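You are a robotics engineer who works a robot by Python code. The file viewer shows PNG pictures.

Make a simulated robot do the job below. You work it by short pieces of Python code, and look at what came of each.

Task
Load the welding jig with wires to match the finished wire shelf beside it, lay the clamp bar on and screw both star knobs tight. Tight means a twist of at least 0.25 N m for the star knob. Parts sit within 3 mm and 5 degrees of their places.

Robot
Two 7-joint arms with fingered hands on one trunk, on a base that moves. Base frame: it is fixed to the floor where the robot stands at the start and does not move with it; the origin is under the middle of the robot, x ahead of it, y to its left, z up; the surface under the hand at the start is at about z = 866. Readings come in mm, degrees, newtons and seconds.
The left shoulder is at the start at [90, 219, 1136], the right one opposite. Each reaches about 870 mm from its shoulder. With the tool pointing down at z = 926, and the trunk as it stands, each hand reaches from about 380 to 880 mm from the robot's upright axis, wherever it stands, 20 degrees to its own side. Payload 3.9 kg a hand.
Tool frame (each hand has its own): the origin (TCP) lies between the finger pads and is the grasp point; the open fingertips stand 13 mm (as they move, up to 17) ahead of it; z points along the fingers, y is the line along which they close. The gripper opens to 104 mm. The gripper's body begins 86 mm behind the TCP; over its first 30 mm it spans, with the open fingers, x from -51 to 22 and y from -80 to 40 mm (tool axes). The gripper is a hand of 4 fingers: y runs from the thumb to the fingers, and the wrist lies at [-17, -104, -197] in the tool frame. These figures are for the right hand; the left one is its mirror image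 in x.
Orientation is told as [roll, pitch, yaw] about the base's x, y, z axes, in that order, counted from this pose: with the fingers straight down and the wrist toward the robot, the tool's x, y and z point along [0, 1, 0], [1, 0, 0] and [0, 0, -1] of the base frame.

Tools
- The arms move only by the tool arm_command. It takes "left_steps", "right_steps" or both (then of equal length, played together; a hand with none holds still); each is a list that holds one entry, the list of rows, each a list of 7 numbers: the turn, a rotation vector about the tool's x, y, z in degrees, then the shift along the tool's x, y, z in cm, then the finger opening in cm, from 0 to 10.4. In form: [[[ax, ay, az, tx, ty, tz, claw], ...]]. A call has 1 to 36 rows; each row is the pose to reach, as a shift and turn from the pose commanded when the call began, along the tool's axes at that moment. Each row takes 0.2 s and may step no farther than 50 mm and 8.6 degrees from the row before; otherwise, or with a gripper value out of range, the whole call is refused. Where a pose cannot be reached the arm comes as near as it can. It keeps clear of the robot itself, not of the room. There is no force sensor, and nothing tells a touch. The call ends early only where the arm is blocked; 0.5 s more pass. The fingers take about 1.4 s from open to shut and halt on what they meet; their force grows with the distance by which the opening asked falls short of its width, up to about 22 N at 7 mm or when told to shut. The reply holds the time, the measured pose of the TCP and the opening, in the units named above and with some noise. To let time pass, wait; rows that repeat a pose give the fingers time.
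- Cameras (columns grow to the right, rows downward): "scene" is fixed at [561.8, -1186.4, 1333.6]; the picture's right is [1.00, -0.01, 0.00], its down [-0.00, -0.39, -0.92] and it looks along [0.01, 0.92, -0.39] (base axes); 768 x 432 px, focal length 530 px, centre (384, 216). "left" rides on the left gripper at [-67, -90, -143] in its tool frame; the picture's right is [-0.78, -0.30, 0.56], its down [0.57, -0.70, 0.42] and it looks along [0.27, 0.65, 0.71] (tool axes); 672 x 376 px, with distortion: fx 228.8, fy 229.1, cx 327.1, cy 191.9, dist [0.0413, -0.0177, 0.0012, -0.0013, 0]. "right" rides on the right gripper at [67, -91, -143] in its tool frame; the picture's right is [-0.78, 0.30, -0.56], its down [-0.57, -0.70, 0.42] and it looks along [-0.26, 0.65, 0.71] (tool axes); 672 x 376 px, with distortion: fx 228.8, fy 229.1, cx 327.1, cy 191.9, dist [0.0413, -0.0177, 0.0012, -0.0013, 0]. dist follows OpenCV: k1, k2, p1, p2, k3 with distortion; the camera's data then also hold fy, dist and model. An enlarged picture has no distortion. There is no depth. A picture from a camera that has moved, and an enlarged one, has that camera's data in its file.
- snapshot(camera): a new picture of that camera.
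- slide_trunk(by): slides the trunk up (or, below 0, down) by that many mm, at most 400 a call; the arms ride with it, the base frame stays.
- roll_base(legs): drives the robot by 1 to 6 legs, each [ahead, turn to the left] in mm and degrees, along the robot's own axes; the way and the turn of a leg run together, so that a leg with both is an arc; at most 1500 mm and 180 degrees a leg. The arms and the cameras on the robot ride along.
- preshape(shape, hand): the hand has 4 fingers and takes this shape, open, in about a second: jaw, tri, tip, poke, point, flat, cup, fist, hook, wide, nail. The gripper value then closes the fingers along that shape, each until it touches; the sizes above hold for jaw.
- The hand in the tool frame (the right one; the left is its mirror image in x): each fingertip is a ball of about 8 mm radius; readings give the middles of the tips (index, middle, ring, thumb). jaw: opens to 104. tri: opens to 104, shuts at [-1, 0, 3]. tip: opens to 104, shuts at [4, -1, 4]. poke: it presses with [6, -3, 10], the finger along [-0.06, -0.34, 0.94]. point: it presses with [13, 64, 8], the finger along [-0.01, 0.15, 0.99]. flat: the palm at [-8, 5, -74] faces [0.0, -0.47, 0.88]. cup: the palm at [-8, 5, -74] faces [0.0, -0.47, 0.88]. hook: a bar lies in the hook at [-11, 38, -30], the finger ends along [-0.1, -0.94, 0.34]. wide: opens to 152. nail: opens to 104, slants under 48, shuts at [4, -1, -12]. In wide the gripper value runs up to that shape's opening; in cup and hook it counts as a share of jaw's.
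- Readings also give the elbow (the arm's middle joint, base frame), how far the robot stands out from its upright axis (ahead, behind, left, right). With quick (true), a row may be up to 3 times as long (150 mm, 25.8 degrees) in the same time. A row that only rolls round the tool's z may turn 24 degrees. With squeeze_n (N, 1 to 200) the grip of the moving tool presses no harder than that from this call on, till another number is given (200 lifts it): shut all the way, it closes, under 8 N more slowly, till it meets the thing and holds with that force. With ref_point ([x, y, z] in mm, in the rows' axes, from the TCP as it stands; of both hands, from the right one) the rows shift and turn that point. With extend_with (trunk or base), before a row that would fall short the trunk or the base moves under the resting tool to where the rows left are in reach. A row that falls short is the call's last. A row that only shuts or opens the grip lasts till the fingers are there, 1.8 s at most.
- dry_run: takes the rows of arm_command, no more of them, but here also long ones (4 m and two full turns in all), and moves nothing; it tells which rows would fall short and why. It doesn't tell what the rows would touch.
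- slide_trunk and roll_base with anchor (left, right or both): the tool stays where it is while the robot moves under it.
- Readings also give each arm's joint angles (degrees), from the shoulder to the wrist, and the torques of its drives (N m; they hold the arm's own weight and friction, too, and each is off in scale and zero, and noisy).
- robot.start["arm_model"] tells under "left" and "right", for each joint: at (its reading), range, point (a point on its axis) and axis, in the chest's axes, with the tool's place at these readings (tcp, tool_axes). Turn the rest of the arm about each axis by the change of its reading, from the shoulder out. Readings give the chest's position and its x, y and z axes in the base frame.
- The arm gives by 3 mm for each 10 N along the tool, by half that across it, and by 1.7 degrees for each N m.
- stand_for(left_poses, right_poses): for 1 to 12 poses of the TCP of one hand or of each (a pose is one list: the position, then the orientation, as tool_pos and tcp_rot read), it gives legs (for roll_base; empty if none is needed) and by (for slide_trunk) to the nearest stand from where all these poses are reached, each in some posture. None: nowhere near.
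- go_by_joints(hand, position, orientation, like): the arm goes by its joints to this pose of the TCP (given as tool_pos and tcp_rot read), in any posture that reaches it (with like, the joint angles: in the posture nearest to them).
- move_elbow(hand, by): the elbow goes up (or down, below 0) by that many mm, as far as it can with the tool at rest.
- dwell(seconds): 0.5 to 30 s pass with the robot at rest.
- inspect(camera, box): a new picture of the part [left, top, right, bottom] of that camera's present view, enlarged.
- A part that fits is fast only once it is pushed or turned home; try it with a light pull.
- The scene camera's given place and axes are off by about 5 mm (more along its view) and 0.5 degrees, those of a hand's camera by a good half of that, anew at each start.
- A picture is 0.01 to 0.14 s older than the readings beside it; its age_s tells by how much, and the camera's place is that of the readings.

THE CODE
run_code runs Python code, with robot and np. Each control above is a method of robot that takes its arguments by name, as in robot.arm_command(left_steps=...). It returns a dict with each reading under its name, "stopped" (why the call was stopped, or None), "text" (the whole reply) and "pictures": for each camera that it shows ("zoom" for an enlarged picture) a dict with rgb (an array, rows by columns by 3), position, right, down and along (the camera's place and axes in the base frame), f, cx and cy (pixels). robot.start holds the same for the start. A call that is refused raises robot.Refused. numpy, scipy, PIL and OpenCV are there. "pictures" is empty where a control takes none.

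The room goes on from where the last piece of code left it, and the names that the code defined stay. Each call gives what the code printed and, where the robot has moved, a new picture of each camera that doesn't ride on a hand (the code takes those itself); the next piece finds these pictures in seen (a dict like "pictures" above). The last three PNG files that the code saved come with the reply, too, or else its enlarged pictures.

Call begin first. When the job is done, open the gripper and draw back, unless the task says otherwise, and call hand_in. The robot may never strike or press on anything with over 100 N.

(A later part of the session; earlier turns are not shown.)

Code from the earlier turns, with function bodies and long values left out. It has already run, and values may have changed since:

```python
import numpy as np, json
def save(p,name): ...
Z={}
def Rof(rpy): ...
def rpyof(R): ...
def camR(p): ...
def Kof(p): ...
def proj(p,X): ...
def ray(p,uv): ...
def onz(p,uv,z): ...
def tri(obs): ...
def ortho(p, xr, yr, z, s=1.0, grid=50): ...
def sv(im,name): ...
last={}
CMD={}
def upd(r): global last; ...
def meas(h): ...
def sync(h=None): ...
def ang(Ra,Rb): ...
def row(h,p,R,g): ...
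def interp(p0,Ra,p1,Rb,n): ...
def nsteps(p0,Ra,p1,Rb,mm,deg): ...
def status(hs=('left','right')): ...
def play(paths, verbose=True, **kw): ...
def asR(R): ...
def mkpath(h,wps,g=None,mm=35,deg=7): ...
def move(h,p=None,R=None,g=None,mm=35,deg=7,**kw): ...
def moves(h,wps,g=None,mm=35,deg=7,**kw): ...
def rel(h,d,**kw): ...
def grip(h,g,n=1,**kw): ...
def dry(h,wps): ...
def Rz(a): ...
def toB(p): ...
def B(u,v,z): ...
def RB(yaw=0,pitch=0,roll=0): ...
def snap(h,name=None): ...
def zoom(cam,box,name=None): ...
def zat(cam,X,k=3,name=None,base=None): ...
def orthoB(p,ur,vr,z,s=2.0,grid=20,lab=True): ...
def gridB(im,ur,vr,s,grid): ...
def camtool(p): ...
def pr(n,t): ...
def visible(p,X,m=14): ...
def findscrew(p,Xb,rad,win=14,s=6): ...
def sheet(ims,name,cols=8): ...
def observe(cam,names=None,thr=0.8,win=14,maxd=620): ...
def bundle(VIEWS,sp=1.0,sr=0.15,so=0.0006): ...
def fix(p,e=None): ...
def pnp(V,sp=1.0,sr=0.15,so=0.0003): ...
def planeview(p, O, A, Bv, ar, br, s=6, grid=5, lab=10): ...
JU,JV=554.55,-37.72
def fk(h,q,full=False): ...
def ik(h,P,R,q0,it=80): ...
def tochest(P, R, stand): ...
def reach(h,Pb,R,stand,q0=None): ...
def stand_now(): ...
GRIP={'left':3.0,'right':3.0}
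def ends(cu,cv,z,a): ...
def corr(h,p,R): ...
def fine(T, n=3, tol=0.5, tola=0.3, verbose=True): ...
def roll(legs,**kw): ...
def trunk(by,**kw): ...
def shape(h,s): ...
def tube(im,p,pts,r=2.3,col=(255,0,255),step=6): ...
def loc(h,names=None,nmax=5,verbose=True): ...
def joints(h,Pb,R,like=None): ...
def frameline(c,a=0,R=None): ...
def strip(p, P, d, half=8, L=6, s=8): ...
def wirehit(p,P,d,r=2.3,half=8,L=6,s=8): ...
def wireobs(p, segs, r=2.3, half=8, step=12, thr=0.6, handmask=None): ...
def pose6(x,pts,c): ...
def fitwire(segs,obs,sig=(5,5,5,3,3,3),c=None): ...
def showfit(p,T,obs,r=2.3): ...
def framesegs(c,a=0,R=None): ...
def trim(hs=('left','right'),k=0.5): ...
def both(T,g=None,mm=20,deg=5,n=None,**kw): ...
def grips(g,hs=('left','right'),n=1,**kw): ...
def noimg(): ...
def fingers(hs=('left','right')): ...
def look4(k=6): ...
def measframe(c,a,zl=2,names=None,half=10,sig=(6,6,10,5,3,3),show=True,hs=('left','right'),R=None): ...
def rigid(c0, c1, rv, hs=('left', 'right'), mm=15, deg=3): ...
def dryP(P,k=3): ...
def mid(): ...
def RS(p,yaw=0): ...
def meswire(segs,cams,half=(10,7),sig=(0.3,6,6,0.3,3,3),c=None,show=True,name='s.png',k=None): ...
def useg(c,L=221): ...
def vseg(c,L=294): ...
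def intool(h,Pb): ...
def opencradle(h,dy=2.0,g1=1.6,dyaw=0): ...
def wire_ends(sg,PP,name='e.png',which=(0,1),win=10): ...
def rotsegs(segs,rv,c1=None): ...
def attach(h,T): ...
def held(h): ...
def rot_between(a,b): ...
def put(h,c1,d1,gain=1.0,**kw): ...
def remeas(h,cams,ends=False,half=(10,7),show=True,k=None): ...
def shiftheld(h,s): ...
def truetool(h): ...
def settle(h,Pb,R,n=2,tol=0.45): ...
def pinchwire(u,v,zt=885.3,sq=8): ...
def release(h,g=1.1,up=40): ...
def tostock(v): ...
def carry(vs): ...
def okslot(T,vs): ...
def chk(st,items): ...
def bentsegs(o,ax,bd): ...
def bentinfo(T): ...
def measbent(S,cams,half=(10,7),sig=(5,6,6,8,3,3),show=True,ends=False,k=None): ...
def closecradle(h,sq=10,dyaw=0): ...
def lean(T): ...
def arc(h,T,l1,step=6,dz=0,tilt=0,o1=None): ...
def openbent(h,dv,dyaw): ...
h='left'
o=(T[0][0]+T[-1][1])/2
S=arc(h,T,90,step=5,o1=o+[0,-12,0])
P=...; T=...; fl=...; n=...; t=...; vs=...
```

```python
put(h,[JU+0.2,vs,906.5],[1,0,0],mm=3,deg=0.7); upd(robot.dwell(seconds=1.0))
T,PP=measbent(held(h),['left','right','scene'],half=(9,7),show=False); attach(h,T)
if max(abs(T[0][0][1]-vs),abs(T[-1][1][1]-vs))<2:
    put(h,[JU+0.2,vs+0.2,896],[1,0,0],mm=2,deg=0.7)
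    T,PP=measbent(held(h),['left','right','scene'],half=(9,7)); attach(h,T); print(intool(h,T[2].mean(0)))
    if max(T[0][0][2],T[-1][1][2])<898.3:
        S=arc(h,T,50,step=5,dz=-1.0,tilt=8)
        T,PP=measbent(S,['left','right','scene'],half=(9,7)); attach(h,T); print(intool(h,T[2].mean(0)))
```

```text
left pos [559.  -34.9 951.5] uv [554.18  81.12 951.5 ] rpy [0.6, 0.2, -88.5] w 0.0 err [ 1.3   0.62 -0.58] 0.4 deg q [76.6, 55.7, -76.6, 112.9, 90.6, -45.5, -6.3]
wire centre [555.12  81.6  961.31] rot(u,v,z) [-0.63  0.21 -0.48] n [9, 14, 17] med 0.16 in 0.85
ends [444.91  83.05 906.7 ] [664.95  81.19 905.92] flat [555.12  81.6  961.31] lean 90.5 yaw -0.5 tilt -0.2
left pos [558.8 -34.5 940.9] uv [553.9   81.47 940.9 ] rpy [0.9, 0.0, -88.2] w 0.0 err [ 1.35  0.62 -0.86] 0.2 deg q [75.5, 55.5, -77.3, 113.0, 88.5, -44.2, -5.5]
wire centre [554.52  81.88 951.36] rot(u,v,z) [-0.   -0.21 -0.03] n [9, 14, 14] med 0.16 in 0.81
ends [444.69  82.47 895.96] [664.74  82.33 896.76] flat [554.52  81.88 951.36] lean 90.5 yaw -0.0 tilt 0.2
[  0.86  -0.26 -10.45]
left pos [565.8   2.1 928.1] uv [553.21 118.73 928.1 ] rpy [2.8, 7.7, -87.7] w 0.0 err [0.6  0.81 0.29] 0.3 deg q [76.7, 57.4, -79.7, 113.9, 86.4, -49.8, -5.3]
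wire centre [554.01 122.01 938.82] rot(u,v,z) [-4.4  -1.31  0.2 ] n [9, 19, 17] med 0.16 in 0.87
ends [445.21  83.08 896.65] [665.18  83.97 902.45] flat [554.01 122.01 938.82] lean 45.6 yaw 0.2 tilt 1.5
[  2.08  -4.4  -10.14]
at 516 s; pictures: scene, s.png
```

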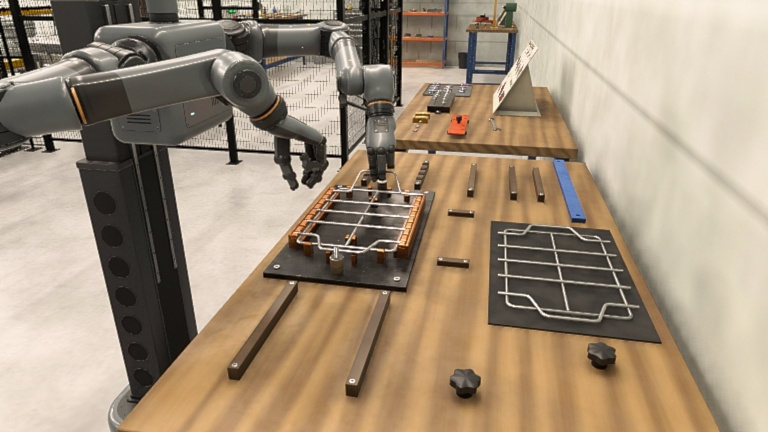

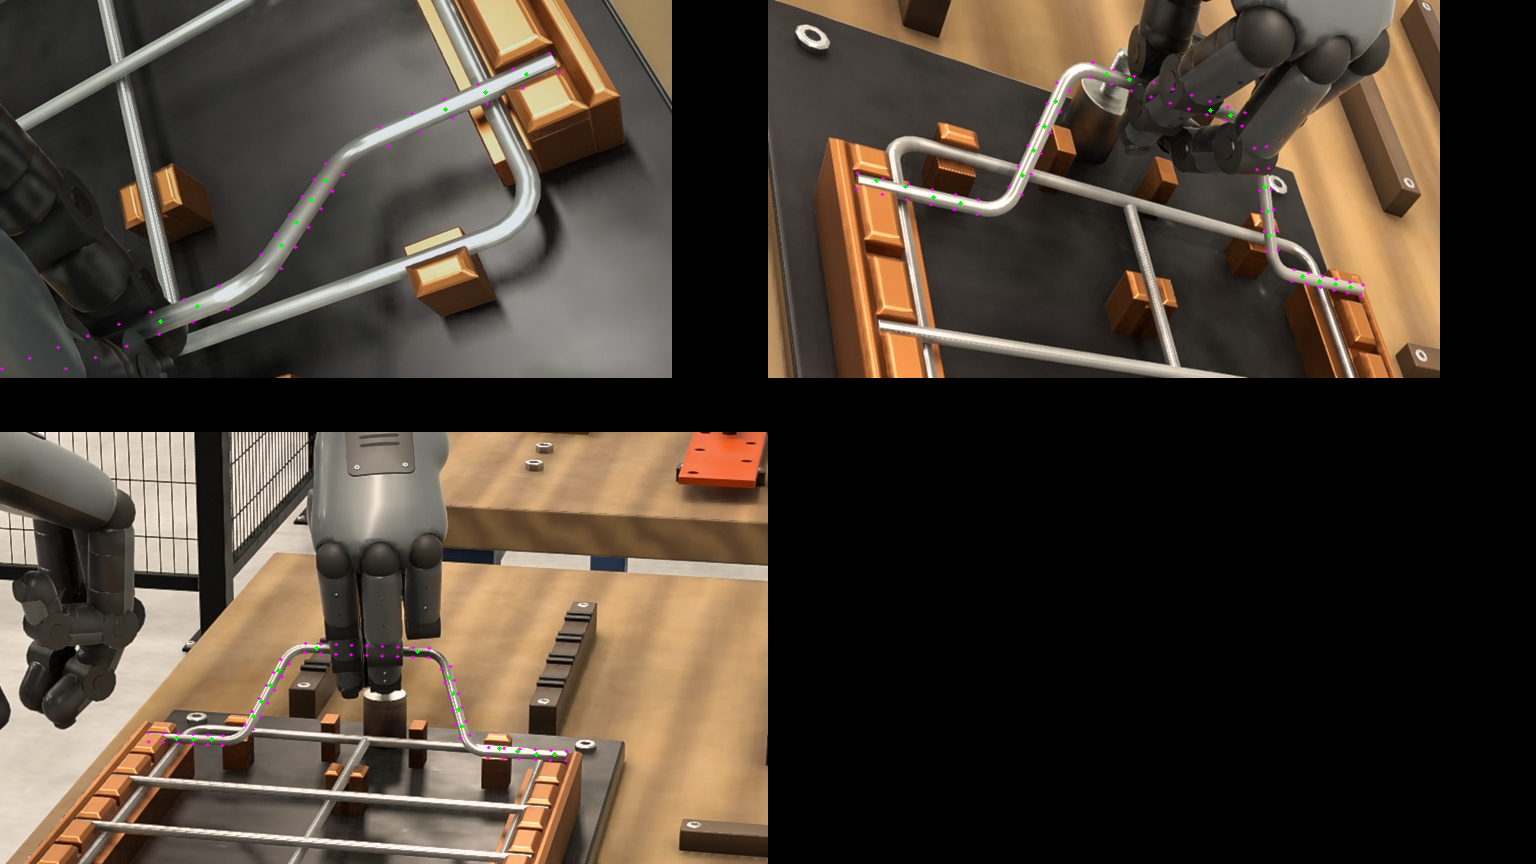

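```python
fl=T[2].mean(0)
play(rigid(fl,fl+[-0.7,-2.0,-2.2],[0,2.5,-1.0],hs=[h],mm=1.2,deg=1)); fingers([h])
T,PP=measbent(held(h),['left','right','scene'],half=(12,9,7)); attach(h,T); print(intool(h,T[2].mean(0)))
```

```text
left pos [566.1   1.7 925.3] uv [553.58 118.4  925.3 ] rpy [0.3, 8.2, -89.4] w 0.0 err [ 2.54  2.08 -0.37] 0.2 deg q [76.8, 55.9, -78.8, 111.4, 90.7, -51.5, -8.7]
left 0.0 [[-6.8, 0.6, 3.2], [11.4, 1.6, 1.9], [30.1, -5.1, -63.9], [1.1, -7.1, 1.4]]
wire centre [553.75 119.79 937.2 ] rot(u,v,z) [ 1.88 -1.19  0.61] n [8, 18, 15] med 0.15 in 0.83
ends [443.76  82.88 896.32] [663.8   82.33 897.03] flat [553.75 119.79 937.2 ] lean 47.5 yaw -0.1 tilt 0.2
[  0.52  -3.01 -11.59]
at 517 s; pictures: scene, s.png
```

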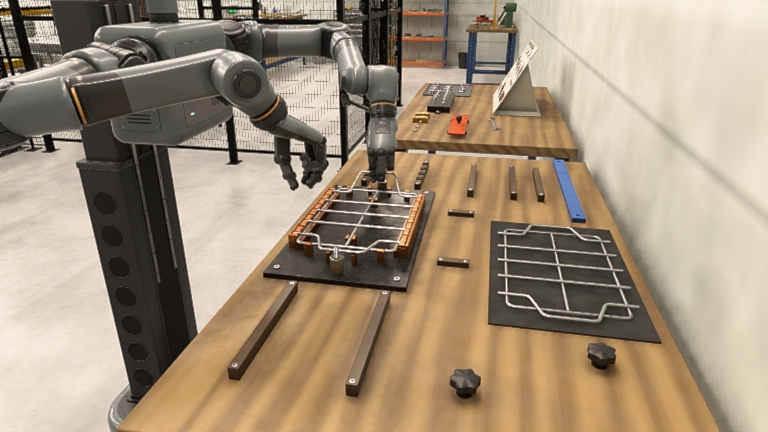

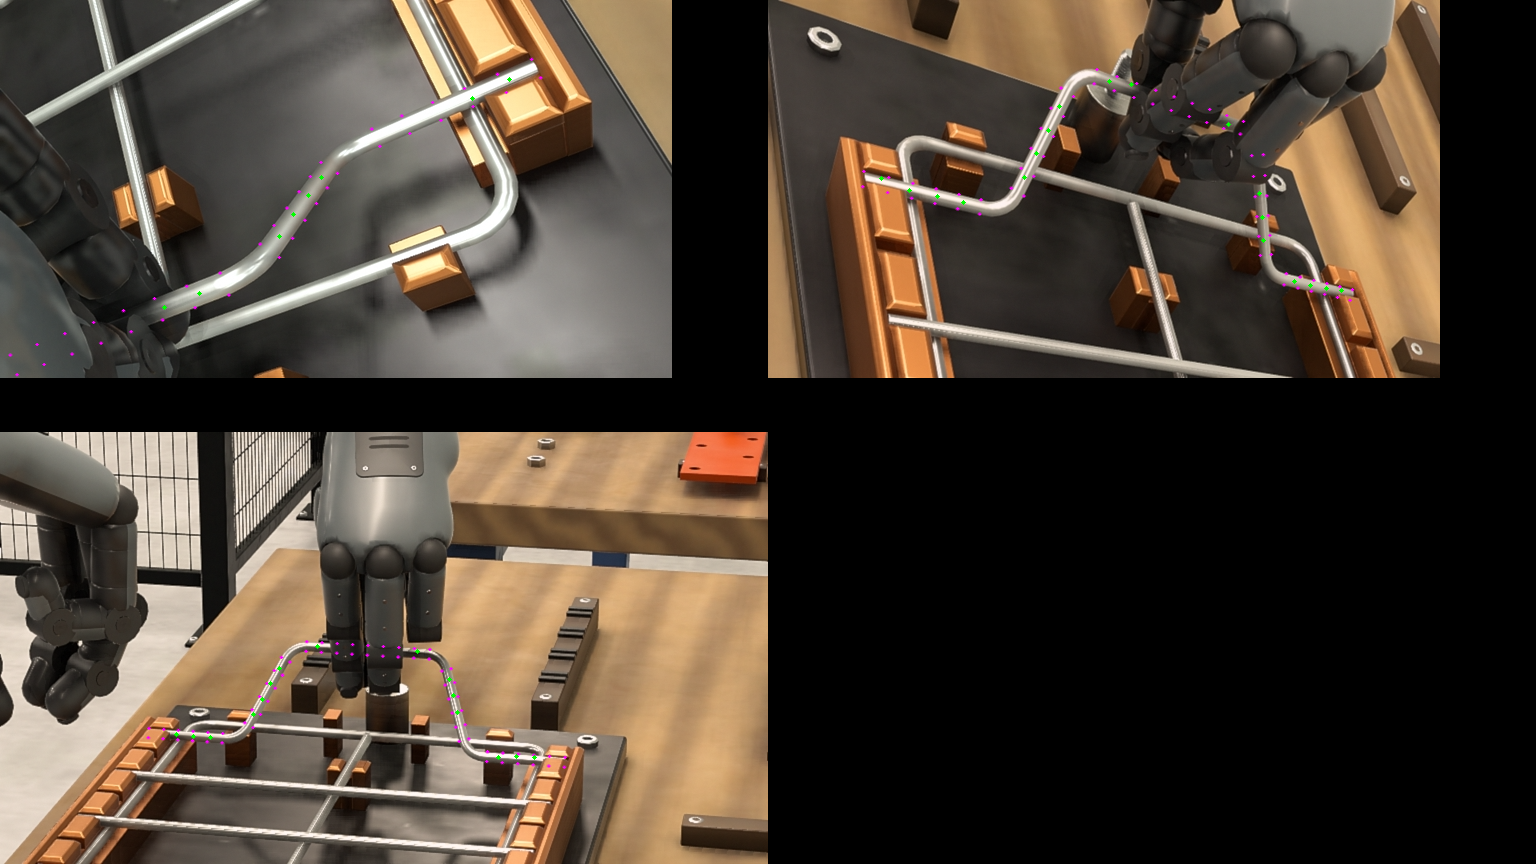

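```python
S=arc(h,T,37,step=3,dz=-0.3,tilt=3.5)
T,PP=measbent(S,['left','right','scene'],half=(10,8,7),show=False); attach(h,T); print(intool(h,T[2].mean(0)), toB(meas(h)[0])-[JU,JV,0])
if max(T[0][0][2],T[-1][1][2])<898.5:
    S=arc(h,T,26.5,step=3,dz=0,tilt=3.5)
    T,PP=measbent(S,['left','right','scene'],half=(10,8,7)); attach(h,T); print(intool(h,T[2].mean(0)), toB(meas(h)[0])-[JU,JV,0]); fingers([h])
```

```text
left pos [567.2   8.3 917.9] uv [553.3  125.08 917.9 ] rpy [1.3, 11.7, -89.2] w 0.0 err [2.06 1.4  0.17] 0.2 deg q [77.5, 55.1, -80.4, 111.0, 88.8, -53.6, -7.5]
wire centre [553.66 126.7  929.76] rot(u,v,z) [0.34 0.11 0.11] n [8, 17, 16] med 0.17 in 0.83
ends [443.64  83.04 896.26] [663.69  82.89 896.53] flat [553.66 126.7  929.76] lean 37.3 yaw -0.0 tilt 0.1
[  0.96  -3.87 -11.29] [ -1.25 162.8  917.9 ]
left pos [568.4  13.3 908.2] uv [553.44 130.22 908.2 ] rpy [2.3, 15.2, -88.8] w 0.0 err [ 1.96  0.3  -0.52] 0.4 deg q [78.2, 53.8, -82.1, 110.3, 86.6, -55.7, -5.9]
wire centre [553.88 132.14 920.38] rot(u,v,z) [-0.94 -0.   -0.08] n [8, 18, 14] med 0.16 in 0.82
ends [443.78  82.75 896.51] [663.82  82.29 896.8 ] flat [553.88 132.14 920.38] lean 25.6 yaw -0.1 tilt 0.1
[  1.31  -4.9  -11.25] [ -1.11 167.94 908.2 ]
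left 0.0 [[-6.8, 0.6, 3.2], [11.4, 1.6, 1.9], [30.1, -5.1, -63.9], [1.1, -7.1, 1.4]]
at 519 s; pictures: scene, s.png
```

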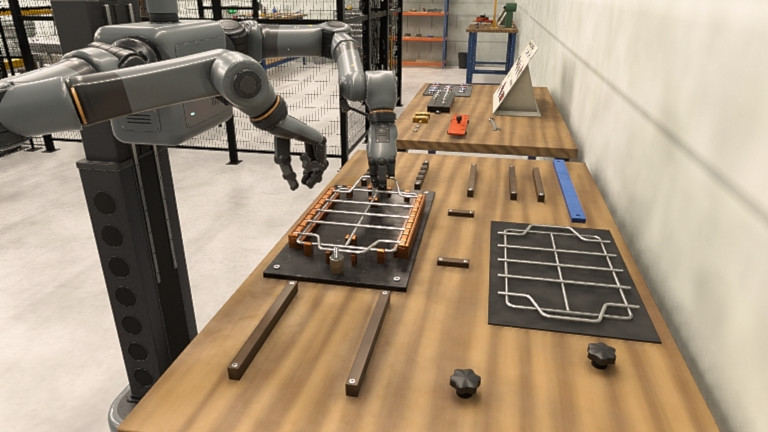

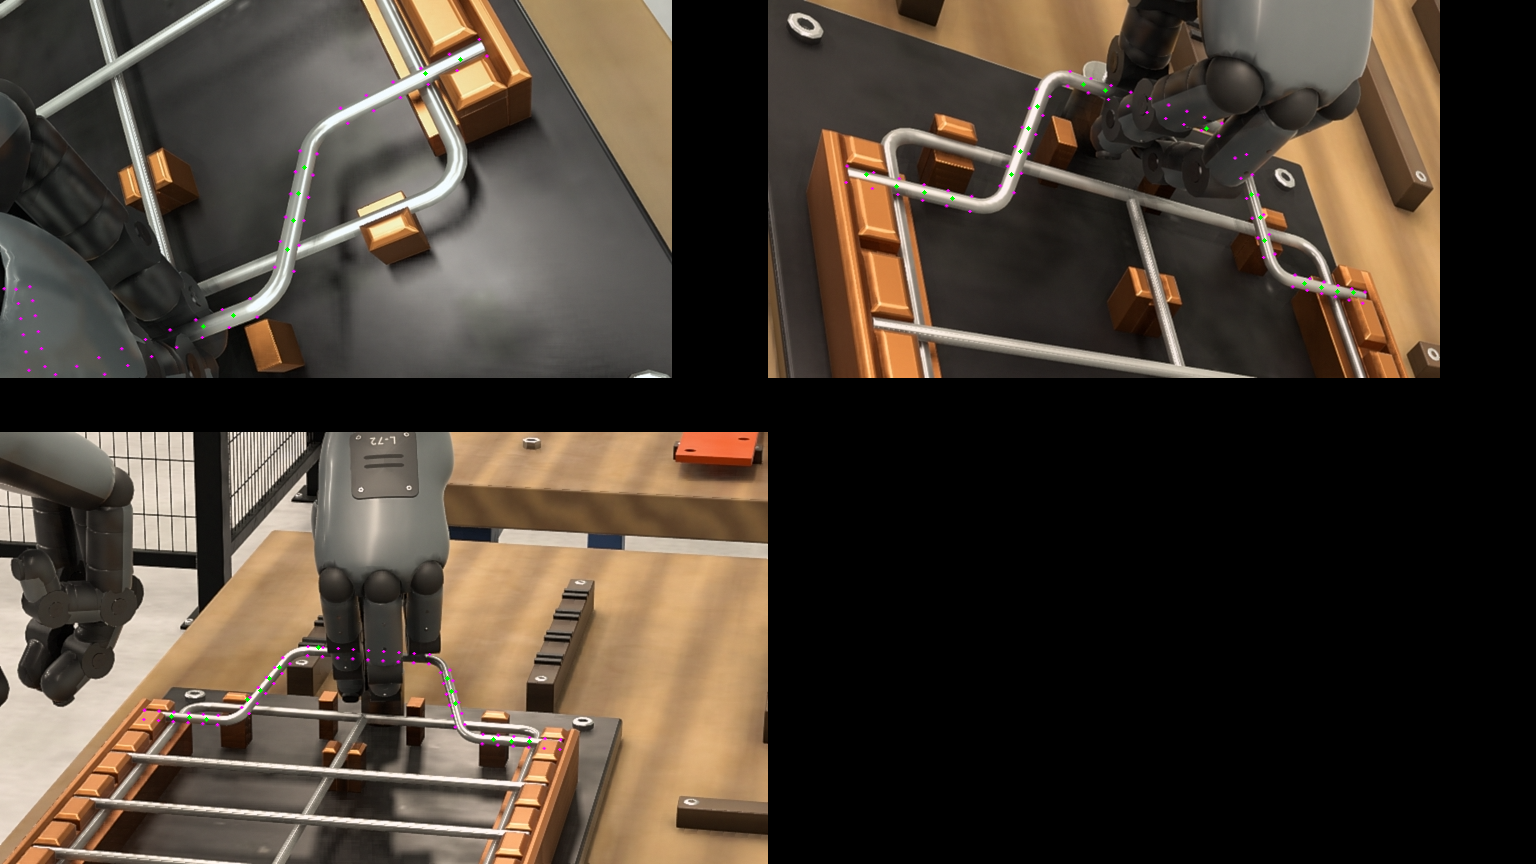

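```python
rel(h,[0,0,0.5],verbose=False)
openbent(h,4.6,-12)
T,PP=measbent(bentsegs((JU,vs,896.7),(1,0,0),(0,1,0)),['left','right','scene'],half=(12,8,7))
```

```text
left pos [568.8  17.6 907.9] uv [552.95 134.51 907.9 ] rpy [1.8, 15.0, -101.1] w 11.4 err [ 1.41  0.1  -1.32] 0.2 deg q [77.5, 53.0, -79.9, 107.7, 93.6, -58.4, -22.5]
left 11.4 [[-8.5, 14.7, 3.8], [10.9, 13.2, 3.5], [30.0, -6.8, -54.6], [0.2, -14.2, 3.4]]
wire centre [555.23 137.51 896.71] rot(u,v,z) [0.03 0.09 0.06] n [9, 17, 15] med 0.19 in 0.83
ends [445.29  82.4  896.85] [665.29  82.63 896.5 ] flat [555.23 137.51 896.71] lean 0.0 yaw 0.1 tilt -0.1
at 522 s; pictures: scene, s.png
```

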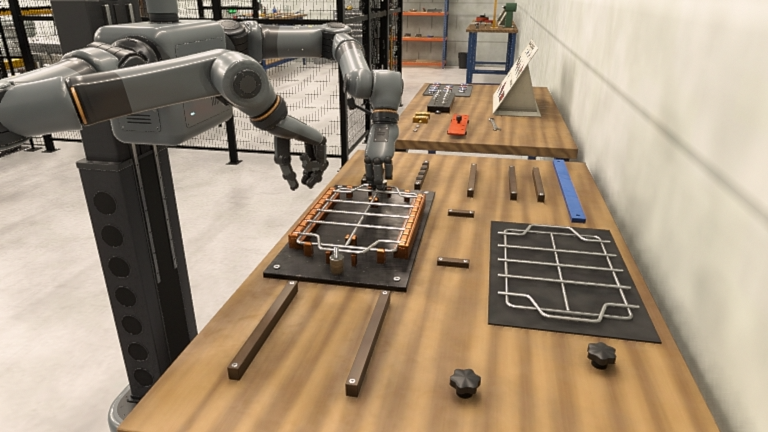

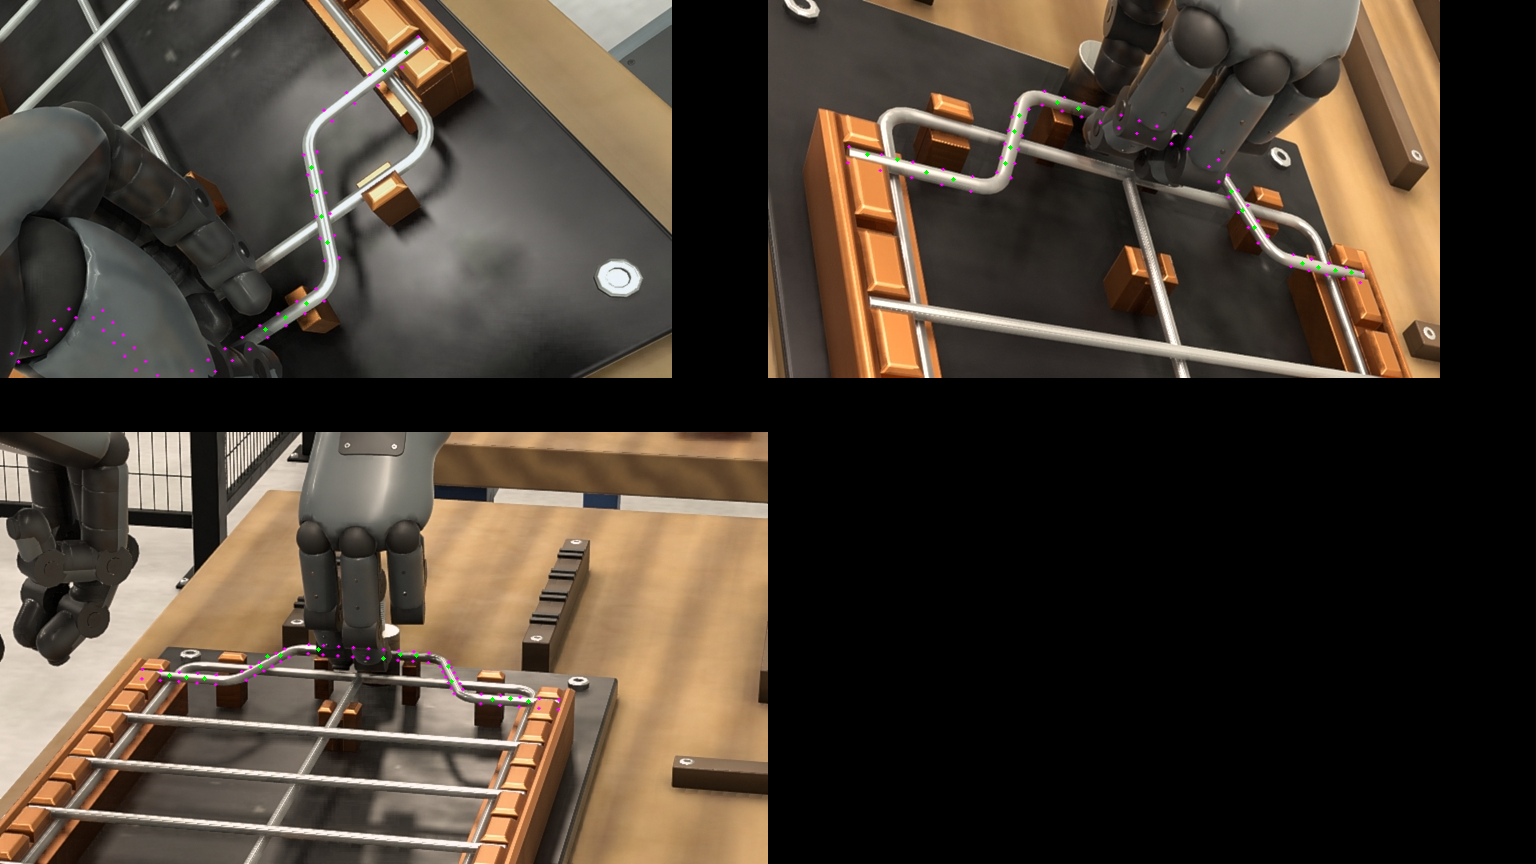

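```python
rel('left',B(0,-3,25),mm=6,verbose=False); rel('left',[0,0,60],mm=20,verbose=False)
both({'left':(B(620,400,1080),RB(0)),'right':(B(480,-300,1080),RB(10))},mm=35,deg=6)
s=fix(zat('scene',B(JU,JV,895),3.4,'z1.png'))
eL=loc('left')
t1=fix(zat('left',B(1005,140,871),5),eL); s1=fix(zat('scene',B(1005,120,871),6)); s2=fix(zat('scene',B(1005,480,871),6))
sheet([t1['rgb'],s1['rgb'],s2['rgb']],'s.png',2)
sheet([planeview(p,(0,0,871),(0,-1,0),(1,0,0),vr,(970,1040),6,5,10) for p,vr in((t1,(-170,-70)),(s1,(-170,-70)),(s2,(-570,-470)))],'o1.png',2)
```

```text
left pos [ 690.2  263.5 1080.7] uv [ 621.03  400.16 1080.7 ] rpy [-0.1, 0.0, -12.0] w 11.4 err [ 1.04 -0.06  0.7 ] 0.1 deg q [81.1, 95.2, -76.2, 119.5, 76.2, -57.4, 50.2]
right pos [ 409.6 -392.1 1078. ] uv [ 481.65 -299.21 1078.  ] rpy [0.0, -0.3, -1.9] w 9.4 err [ 1.78  0.43 -2.  ] 0.3 deg q [-24.9, 78.0, 41.5, 132.4, 82.2, -74.2, 19.9]
loc left ['PFL', 'SfR', 'SnR', 'SfL', 'C1L'] shift [ 0.88 -0.3   0.5 ] rot [ 0.01 -0.06 -0.04] maxres 0.7
at 529 s; pictures: scene, z1.png, s.png, o1.png
```

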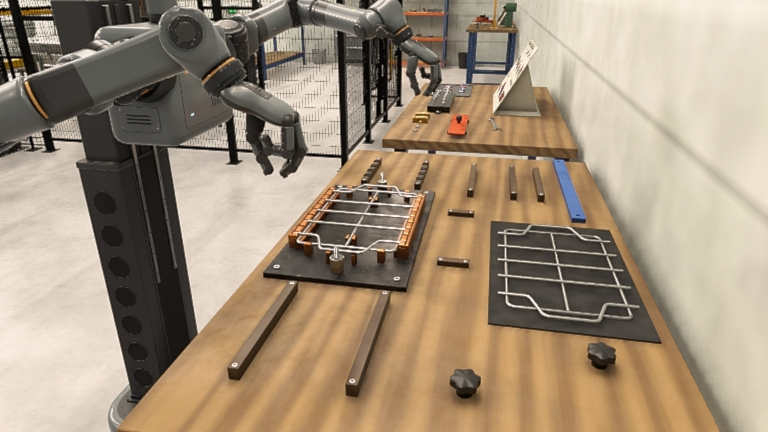

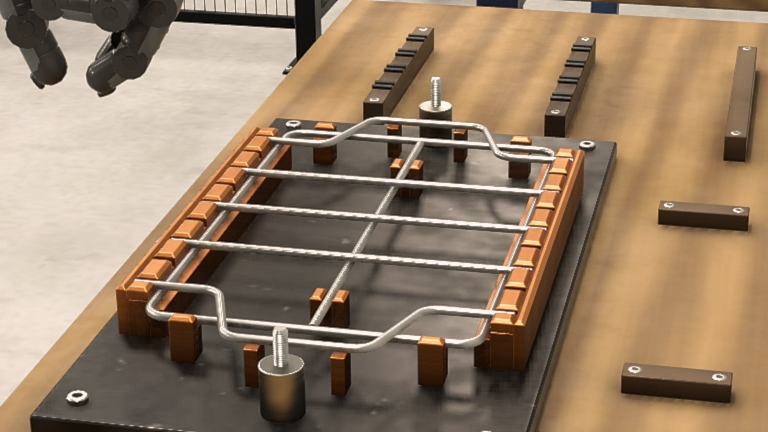

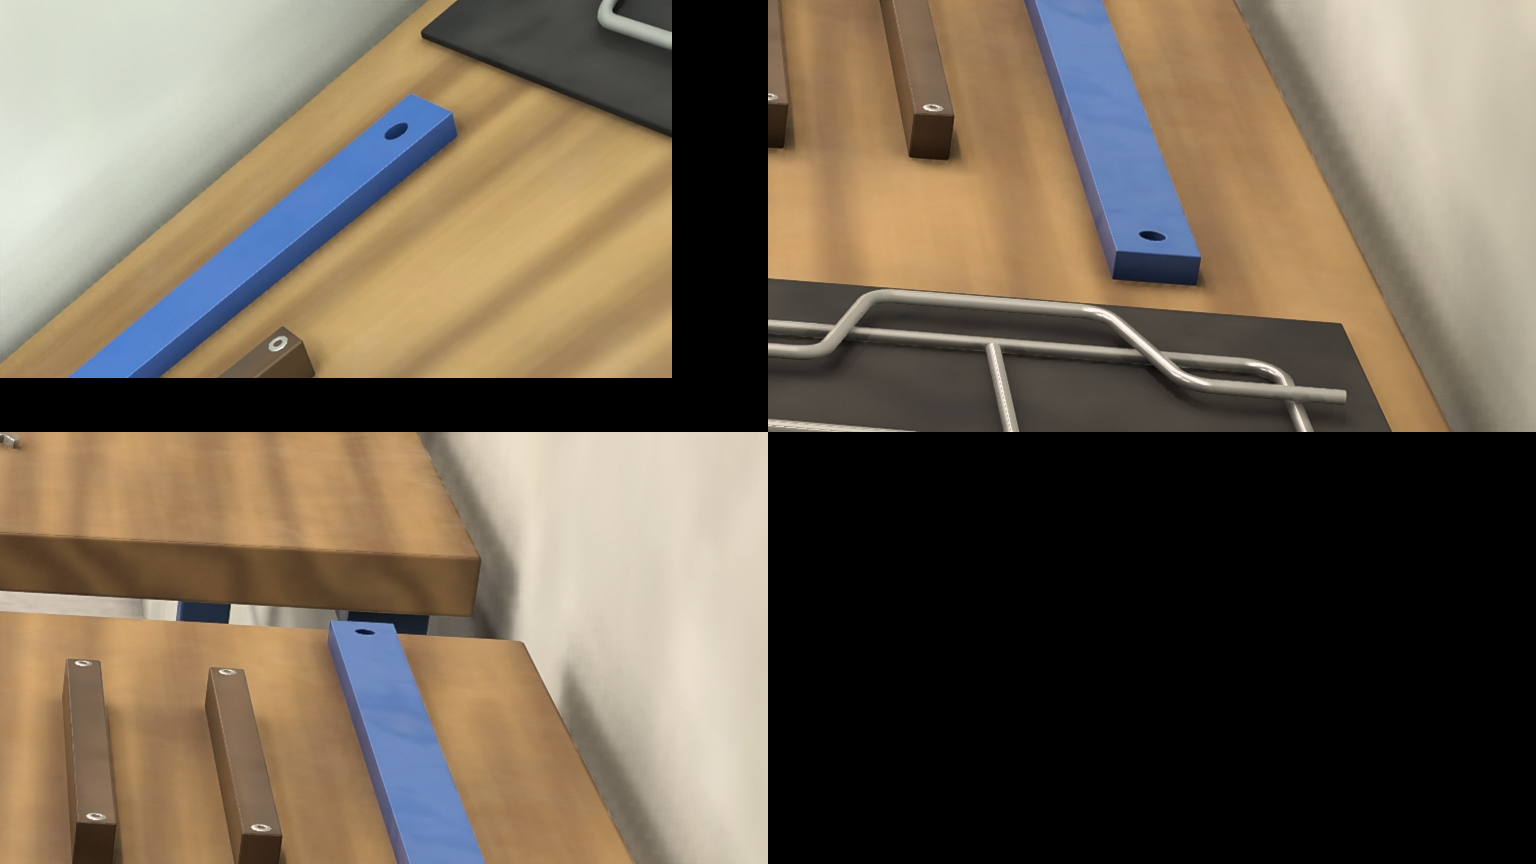

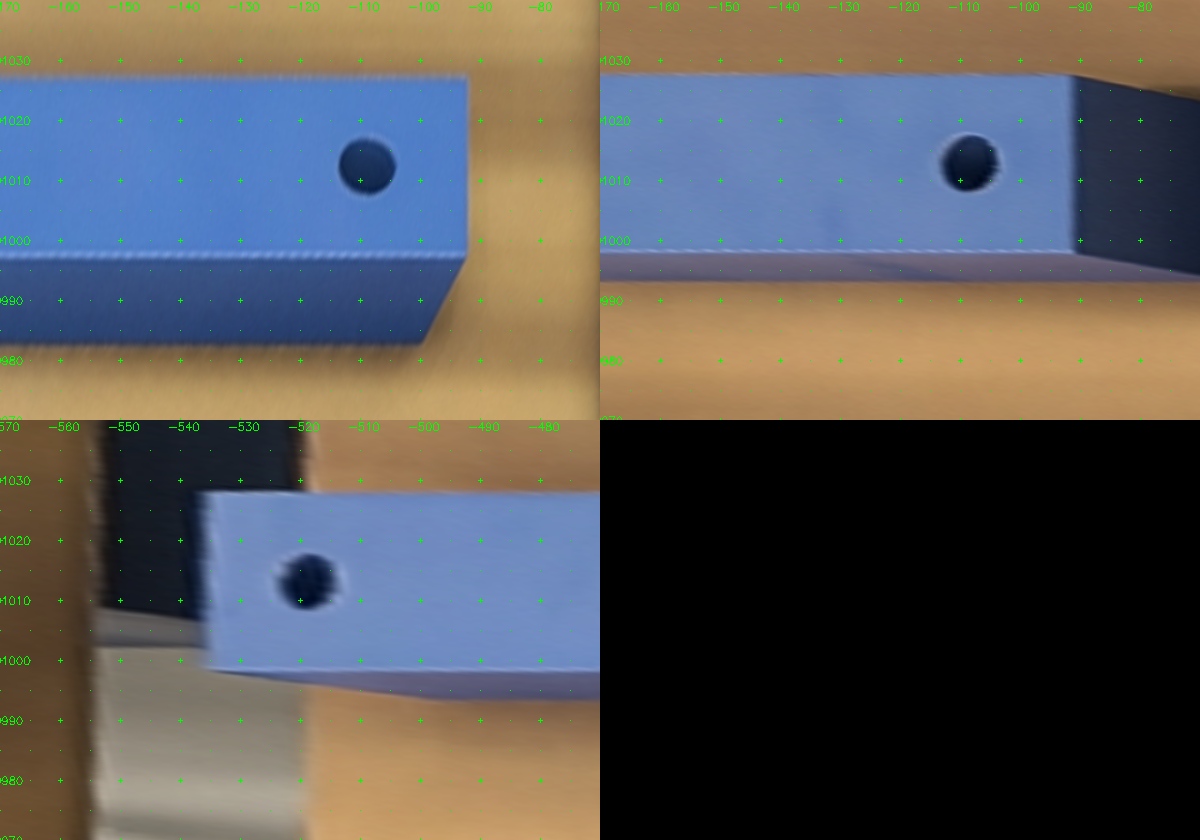

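```python
pl_=fix(snap('left','l.png')); ps=fix(snap('scene'))
z=zoom('scene',[520,0,768,200],'z1.png')
z=zoom('left',[60,0,400,200],'z2.png')
```

```text
at 529 s; pictures: l.png, z1.png, z2.png
```

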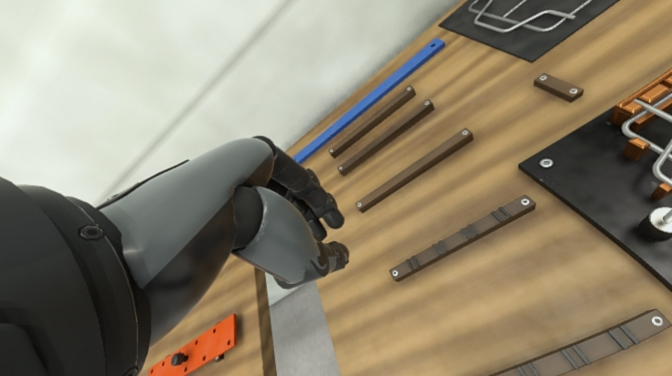

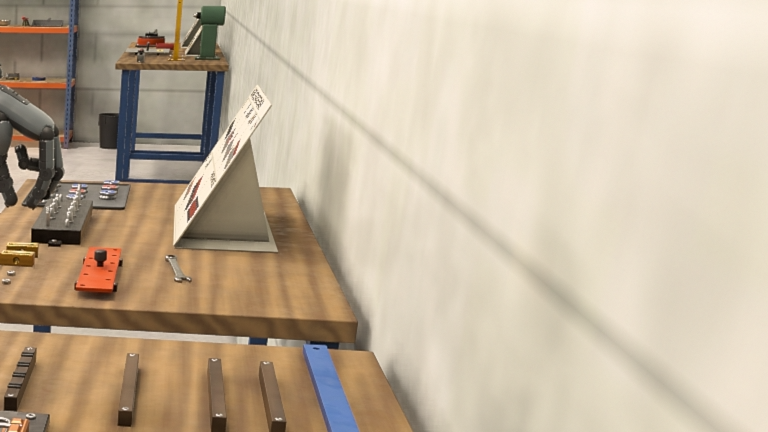

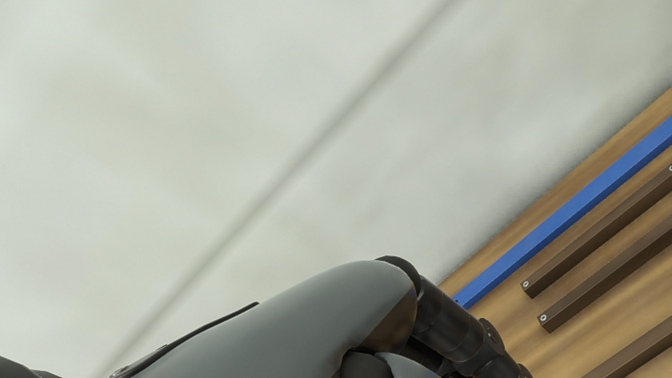

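```python
def line2d(p,uvs):
    c=toB(p['position']); out=[]
    for uv in uvs:
        d=toB(ray(p,uv)); out.append(d[2]/d[0])
    return c,out
a=line2d(fix(Z['z1.png']),[(560,296),(700,410),(400,166)]); b=line2d(fix(Z['z2.png']),[(380,75),(280,183),(200,270)])
print(a,b)
ka,kb=np.mean(a[1]),np.mean(b[1]); u=(b[0][2]-a[0][2]+ka*a[0][0]-kb*b[0][0])/(ka-kb); print('wall u',u,'z',a[0][2]+ka*(u-a[0][0]))
print('table edge',toB(onz(fix(Z['z1.png']),(373,352),859)))
for st in [(200,91,0,1180),(200,91,0,1110),(230,91,0,1110),(230,91,-10,1110),(210,91,-15,1110)]:
    chk(st,[('left',(1013,313,871),RB(0)),('left',(1013,313,960),RB(0))])
```

```text
(array([  795.13, -1043.89,  1336.32]), [np.float64(-0.7427463374299488), np.float64(-0.7348546674497415), np.float64(-0.7652040338861843)]) (array([ 527.53,  336.1 , 1222.7 ]), [np.float64(-0.21115637984712285), np.float64(-0.21167029023133946), np.float64(-0.21294281952591307)])
wall u 1113.0940122345842 z 1098.6077661196541
table edge [1094.12  557.36  859.  ]
(200, 91, 0, 1180)  | e0 m37 q4=39 | e0 m47 q4=49
(200, 91, 0, 1110)  | e0 m46 q4=48 | e0 m48 q4=50
(230, 91, 0, 1110)  | e0 m56 q4=64 | e0 m49 q4=66
(230, 91, -10, 1110)  | e0 m55 q4=78 | e0 m48 q4=80
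(210, 91, -15, 1110)  | e0 m57 q4=77 | e0 m49 q4=79
at 529 s; pictures: none, as the robot has not moved
```

```python
h='left'
joints('right',(600,-150,1060),RB(20))
move('left',B(620,330,1060),RB(0),verbose=False)
roll([[175,0],[0,-10]]); trunk(-45)
print(dry('left',[(B(1012.7,312.7,980),RB(0)),(B(1012.7,312.7,872),RB(0))])[:100])
moves('left',[(B(1012.7,312.7,980),RB(0)),(B(1012.7,312.7,910),RB(0))],g=4.6); trim(h,0.5)
print(dry('right',[(B(800,-20,1000),RB(25))])[:100])
move('right',B(800,-20,1000),RB(25))
fingers([h]); print(last['left_joint torques'])
sheet([zat('left',B(1012,300,871),2.5)['rgb'],zat('right',B(1012,300,890),5)['rgb'],zat('scene',B(1012,312,900),6)['rgb']],'s.png',2)
```

```text
like [ 40.07  83.19 -28.98 123.21  74.79 -66.28  32.07] 1.0833228171651942e-13 20.79471413389932
right pos [ 555.4 -270.1 1060.1] uv [ 599.16 -149.77 1060.1 ] rpy [0.3, 0.2, 8.1] w 9.4 err [-0.77  0.4   0.1 ] 0.4 deg q [39.9, 81.1, -28.6, 122.7, 73.9, -67.5, 31.7]
stand [ 203.08   92.56   -9.5  1187.  ]
stand [ 203.48   93.06   -9.6  1144.3 ]
every row is in reach
left fingertips at the last pose, as now bent (base frame): [[1067.0, 87.0, 86
left pos [1056.6   97.3  909.6] uv [1013.83  313.08  909.6 ] rpy [0.1, 0.1, -11.9] w 44.9 err [ 1.18  0.14 -0.4 ] 0.1 deg q [75.3, 61.0, -82.5, 69.7, 70.9, -47.3, 45.3]
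every row is in reach
right fingertips at the last pose, as now bent (base frame): [[789.0, -173.0, 
right pos [ 778.3 -184.2 1002.4] uv [ 799.56  -19.75 1002.4 ] rpy [-0.2, 0.0, 13.2] w 9.4 err [-0.38  0.33  2.4 ] 0.2 deg q [64.1, 45.0, -49.9, 107.5, 59.4, -74.8, 34.9]
left 44.9 [[-10.2, 31.3, 4.1], [11.3, 31.3, 3.4], [30.0, -6.8, -54.6], [0.1, -30.7, 3.2]]
[14.41, 9.56, 7.96, -1.17, -0.73, 0.44, 0.05]
at 541 s; pictures: scene, s.png
```

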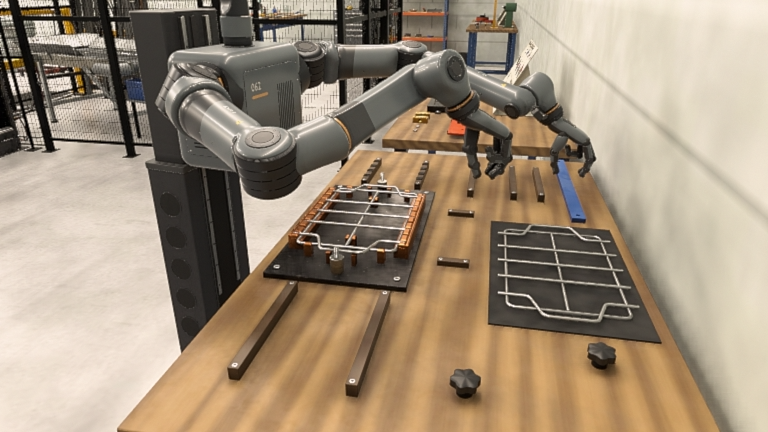

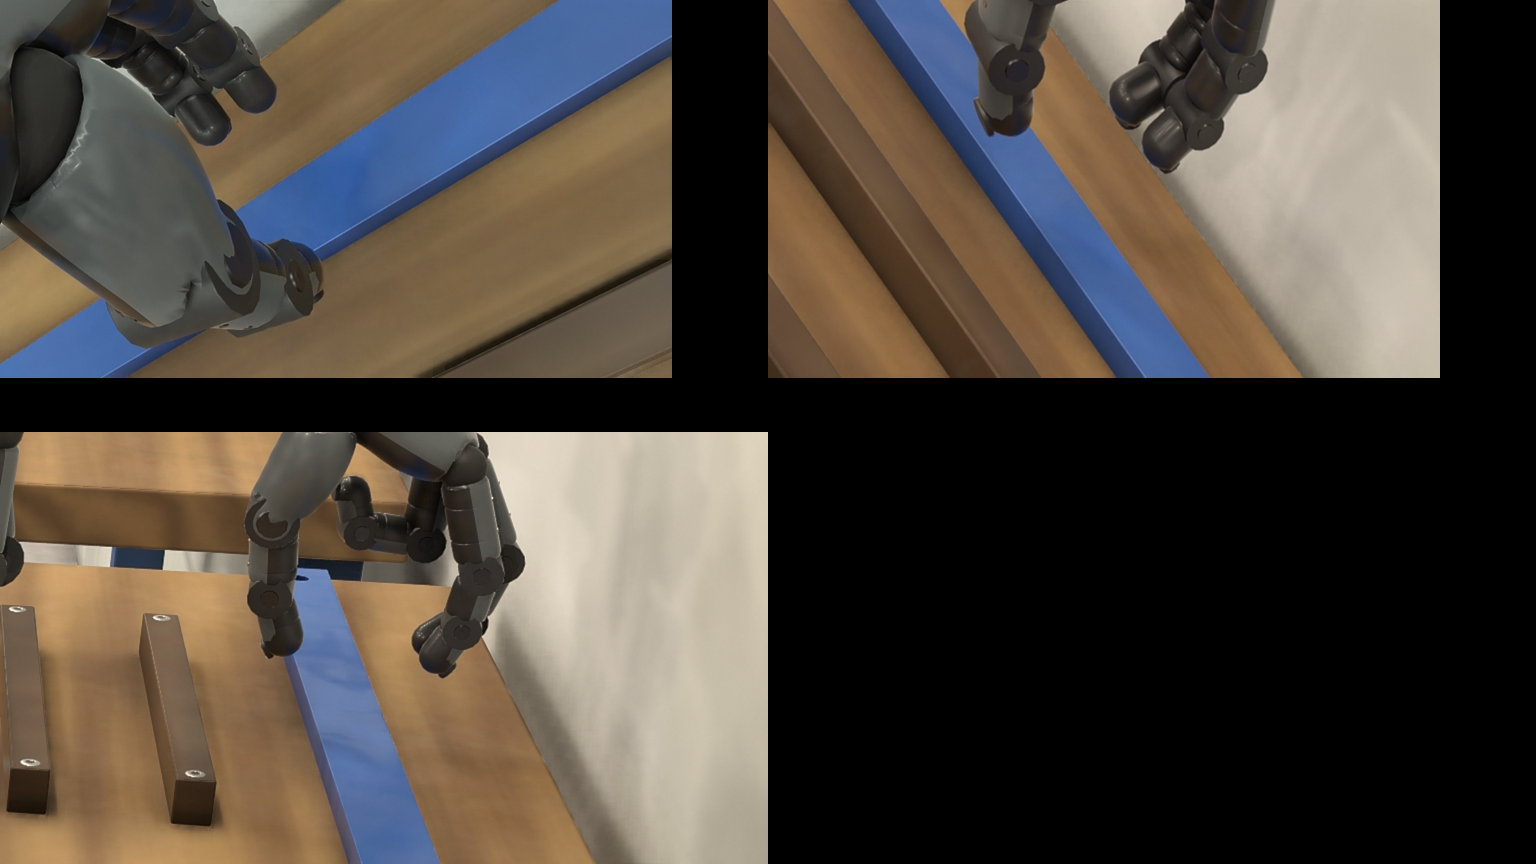

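```python
move(h,B(1012.7,312.7,882),RB(0),g=4.0,mm=8,verbose=False); trim(h,0.4)
move(h,B(1012.7,312.7,871.0),RB(0),mm=3); print(last['left_joint torques'])
i0=zat('scene',B(1012,312,875),6)['rgb']
grip(h,0.0,n=3,squeeze_n=200); fingers([h]); print(last['left_joint torques'])
i1=zat('scene',B(1012,312,875),6)['rgb']
rel(h,[0,0,8],mm=2); fingers([h]); print(last['left_joint torques'])
i2=zat('scene',B(1012,312,875),6)['rgb']
sheet([i0,i1,i2,zat('right',B(1012,300,875),5)['rgb']],'s.png',2)
```

```text
left pos [1054.9   97.9  873.5] uv [1012.04  313.32  873.5 ] rpy [-0.1, 0.0, -12.1] w 40.3 err [-0.52  0.74  2.5 ] 0.2 deg q [73.4, 59.1, -85.4, 68.1, 69.2, -43.0, 47.7]
[12.66, 8.01, 6.78, -1.14, -0.43, 0.23, -0.04]
left pos [1055.1   97.7  873.9] uv [1012.28  313.17  873.9 ] rpy [-0.1, -0.1, -12.0] w 26.6 err [-0.32  0.54  2.9 ] 0.2 deg q [73.4, 59.1, -85.4, 68.1, 69.2, -42.9, 47.8]
left 26.6 [[-8.9, 22.1, 3.8], [11.2, 23.0, 4.0], [30.0, -6.8, -54.6], [-0.3, -22.1, 3.4]]
[12.5, 8.02, 6.13, -1.22, -0.41, -0.11, -0.09]
left pos [1054.8   98.7  876.5] uv [1011.78  314.08  876.5 ] rpy [-0.1, 0.1, -11.8] w 22.3 err [-0.62  1.54 -2.5 ] 0.2 deg q [73.7, 59.4, -85.1, 68.3, 69.5, -43.6, 47.3]
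left 22.3 [[-9.1, 20.7, 4.7], [11.2, 21.4, 4.6], [30.6, -5.8, -62.5], [1.3, -19.1, 3.7]]
[16.98, 10.66, 9.28, -1.82, -0.98, 0.74, 0.06]
at 546 s; pictures: scene, s.png
```

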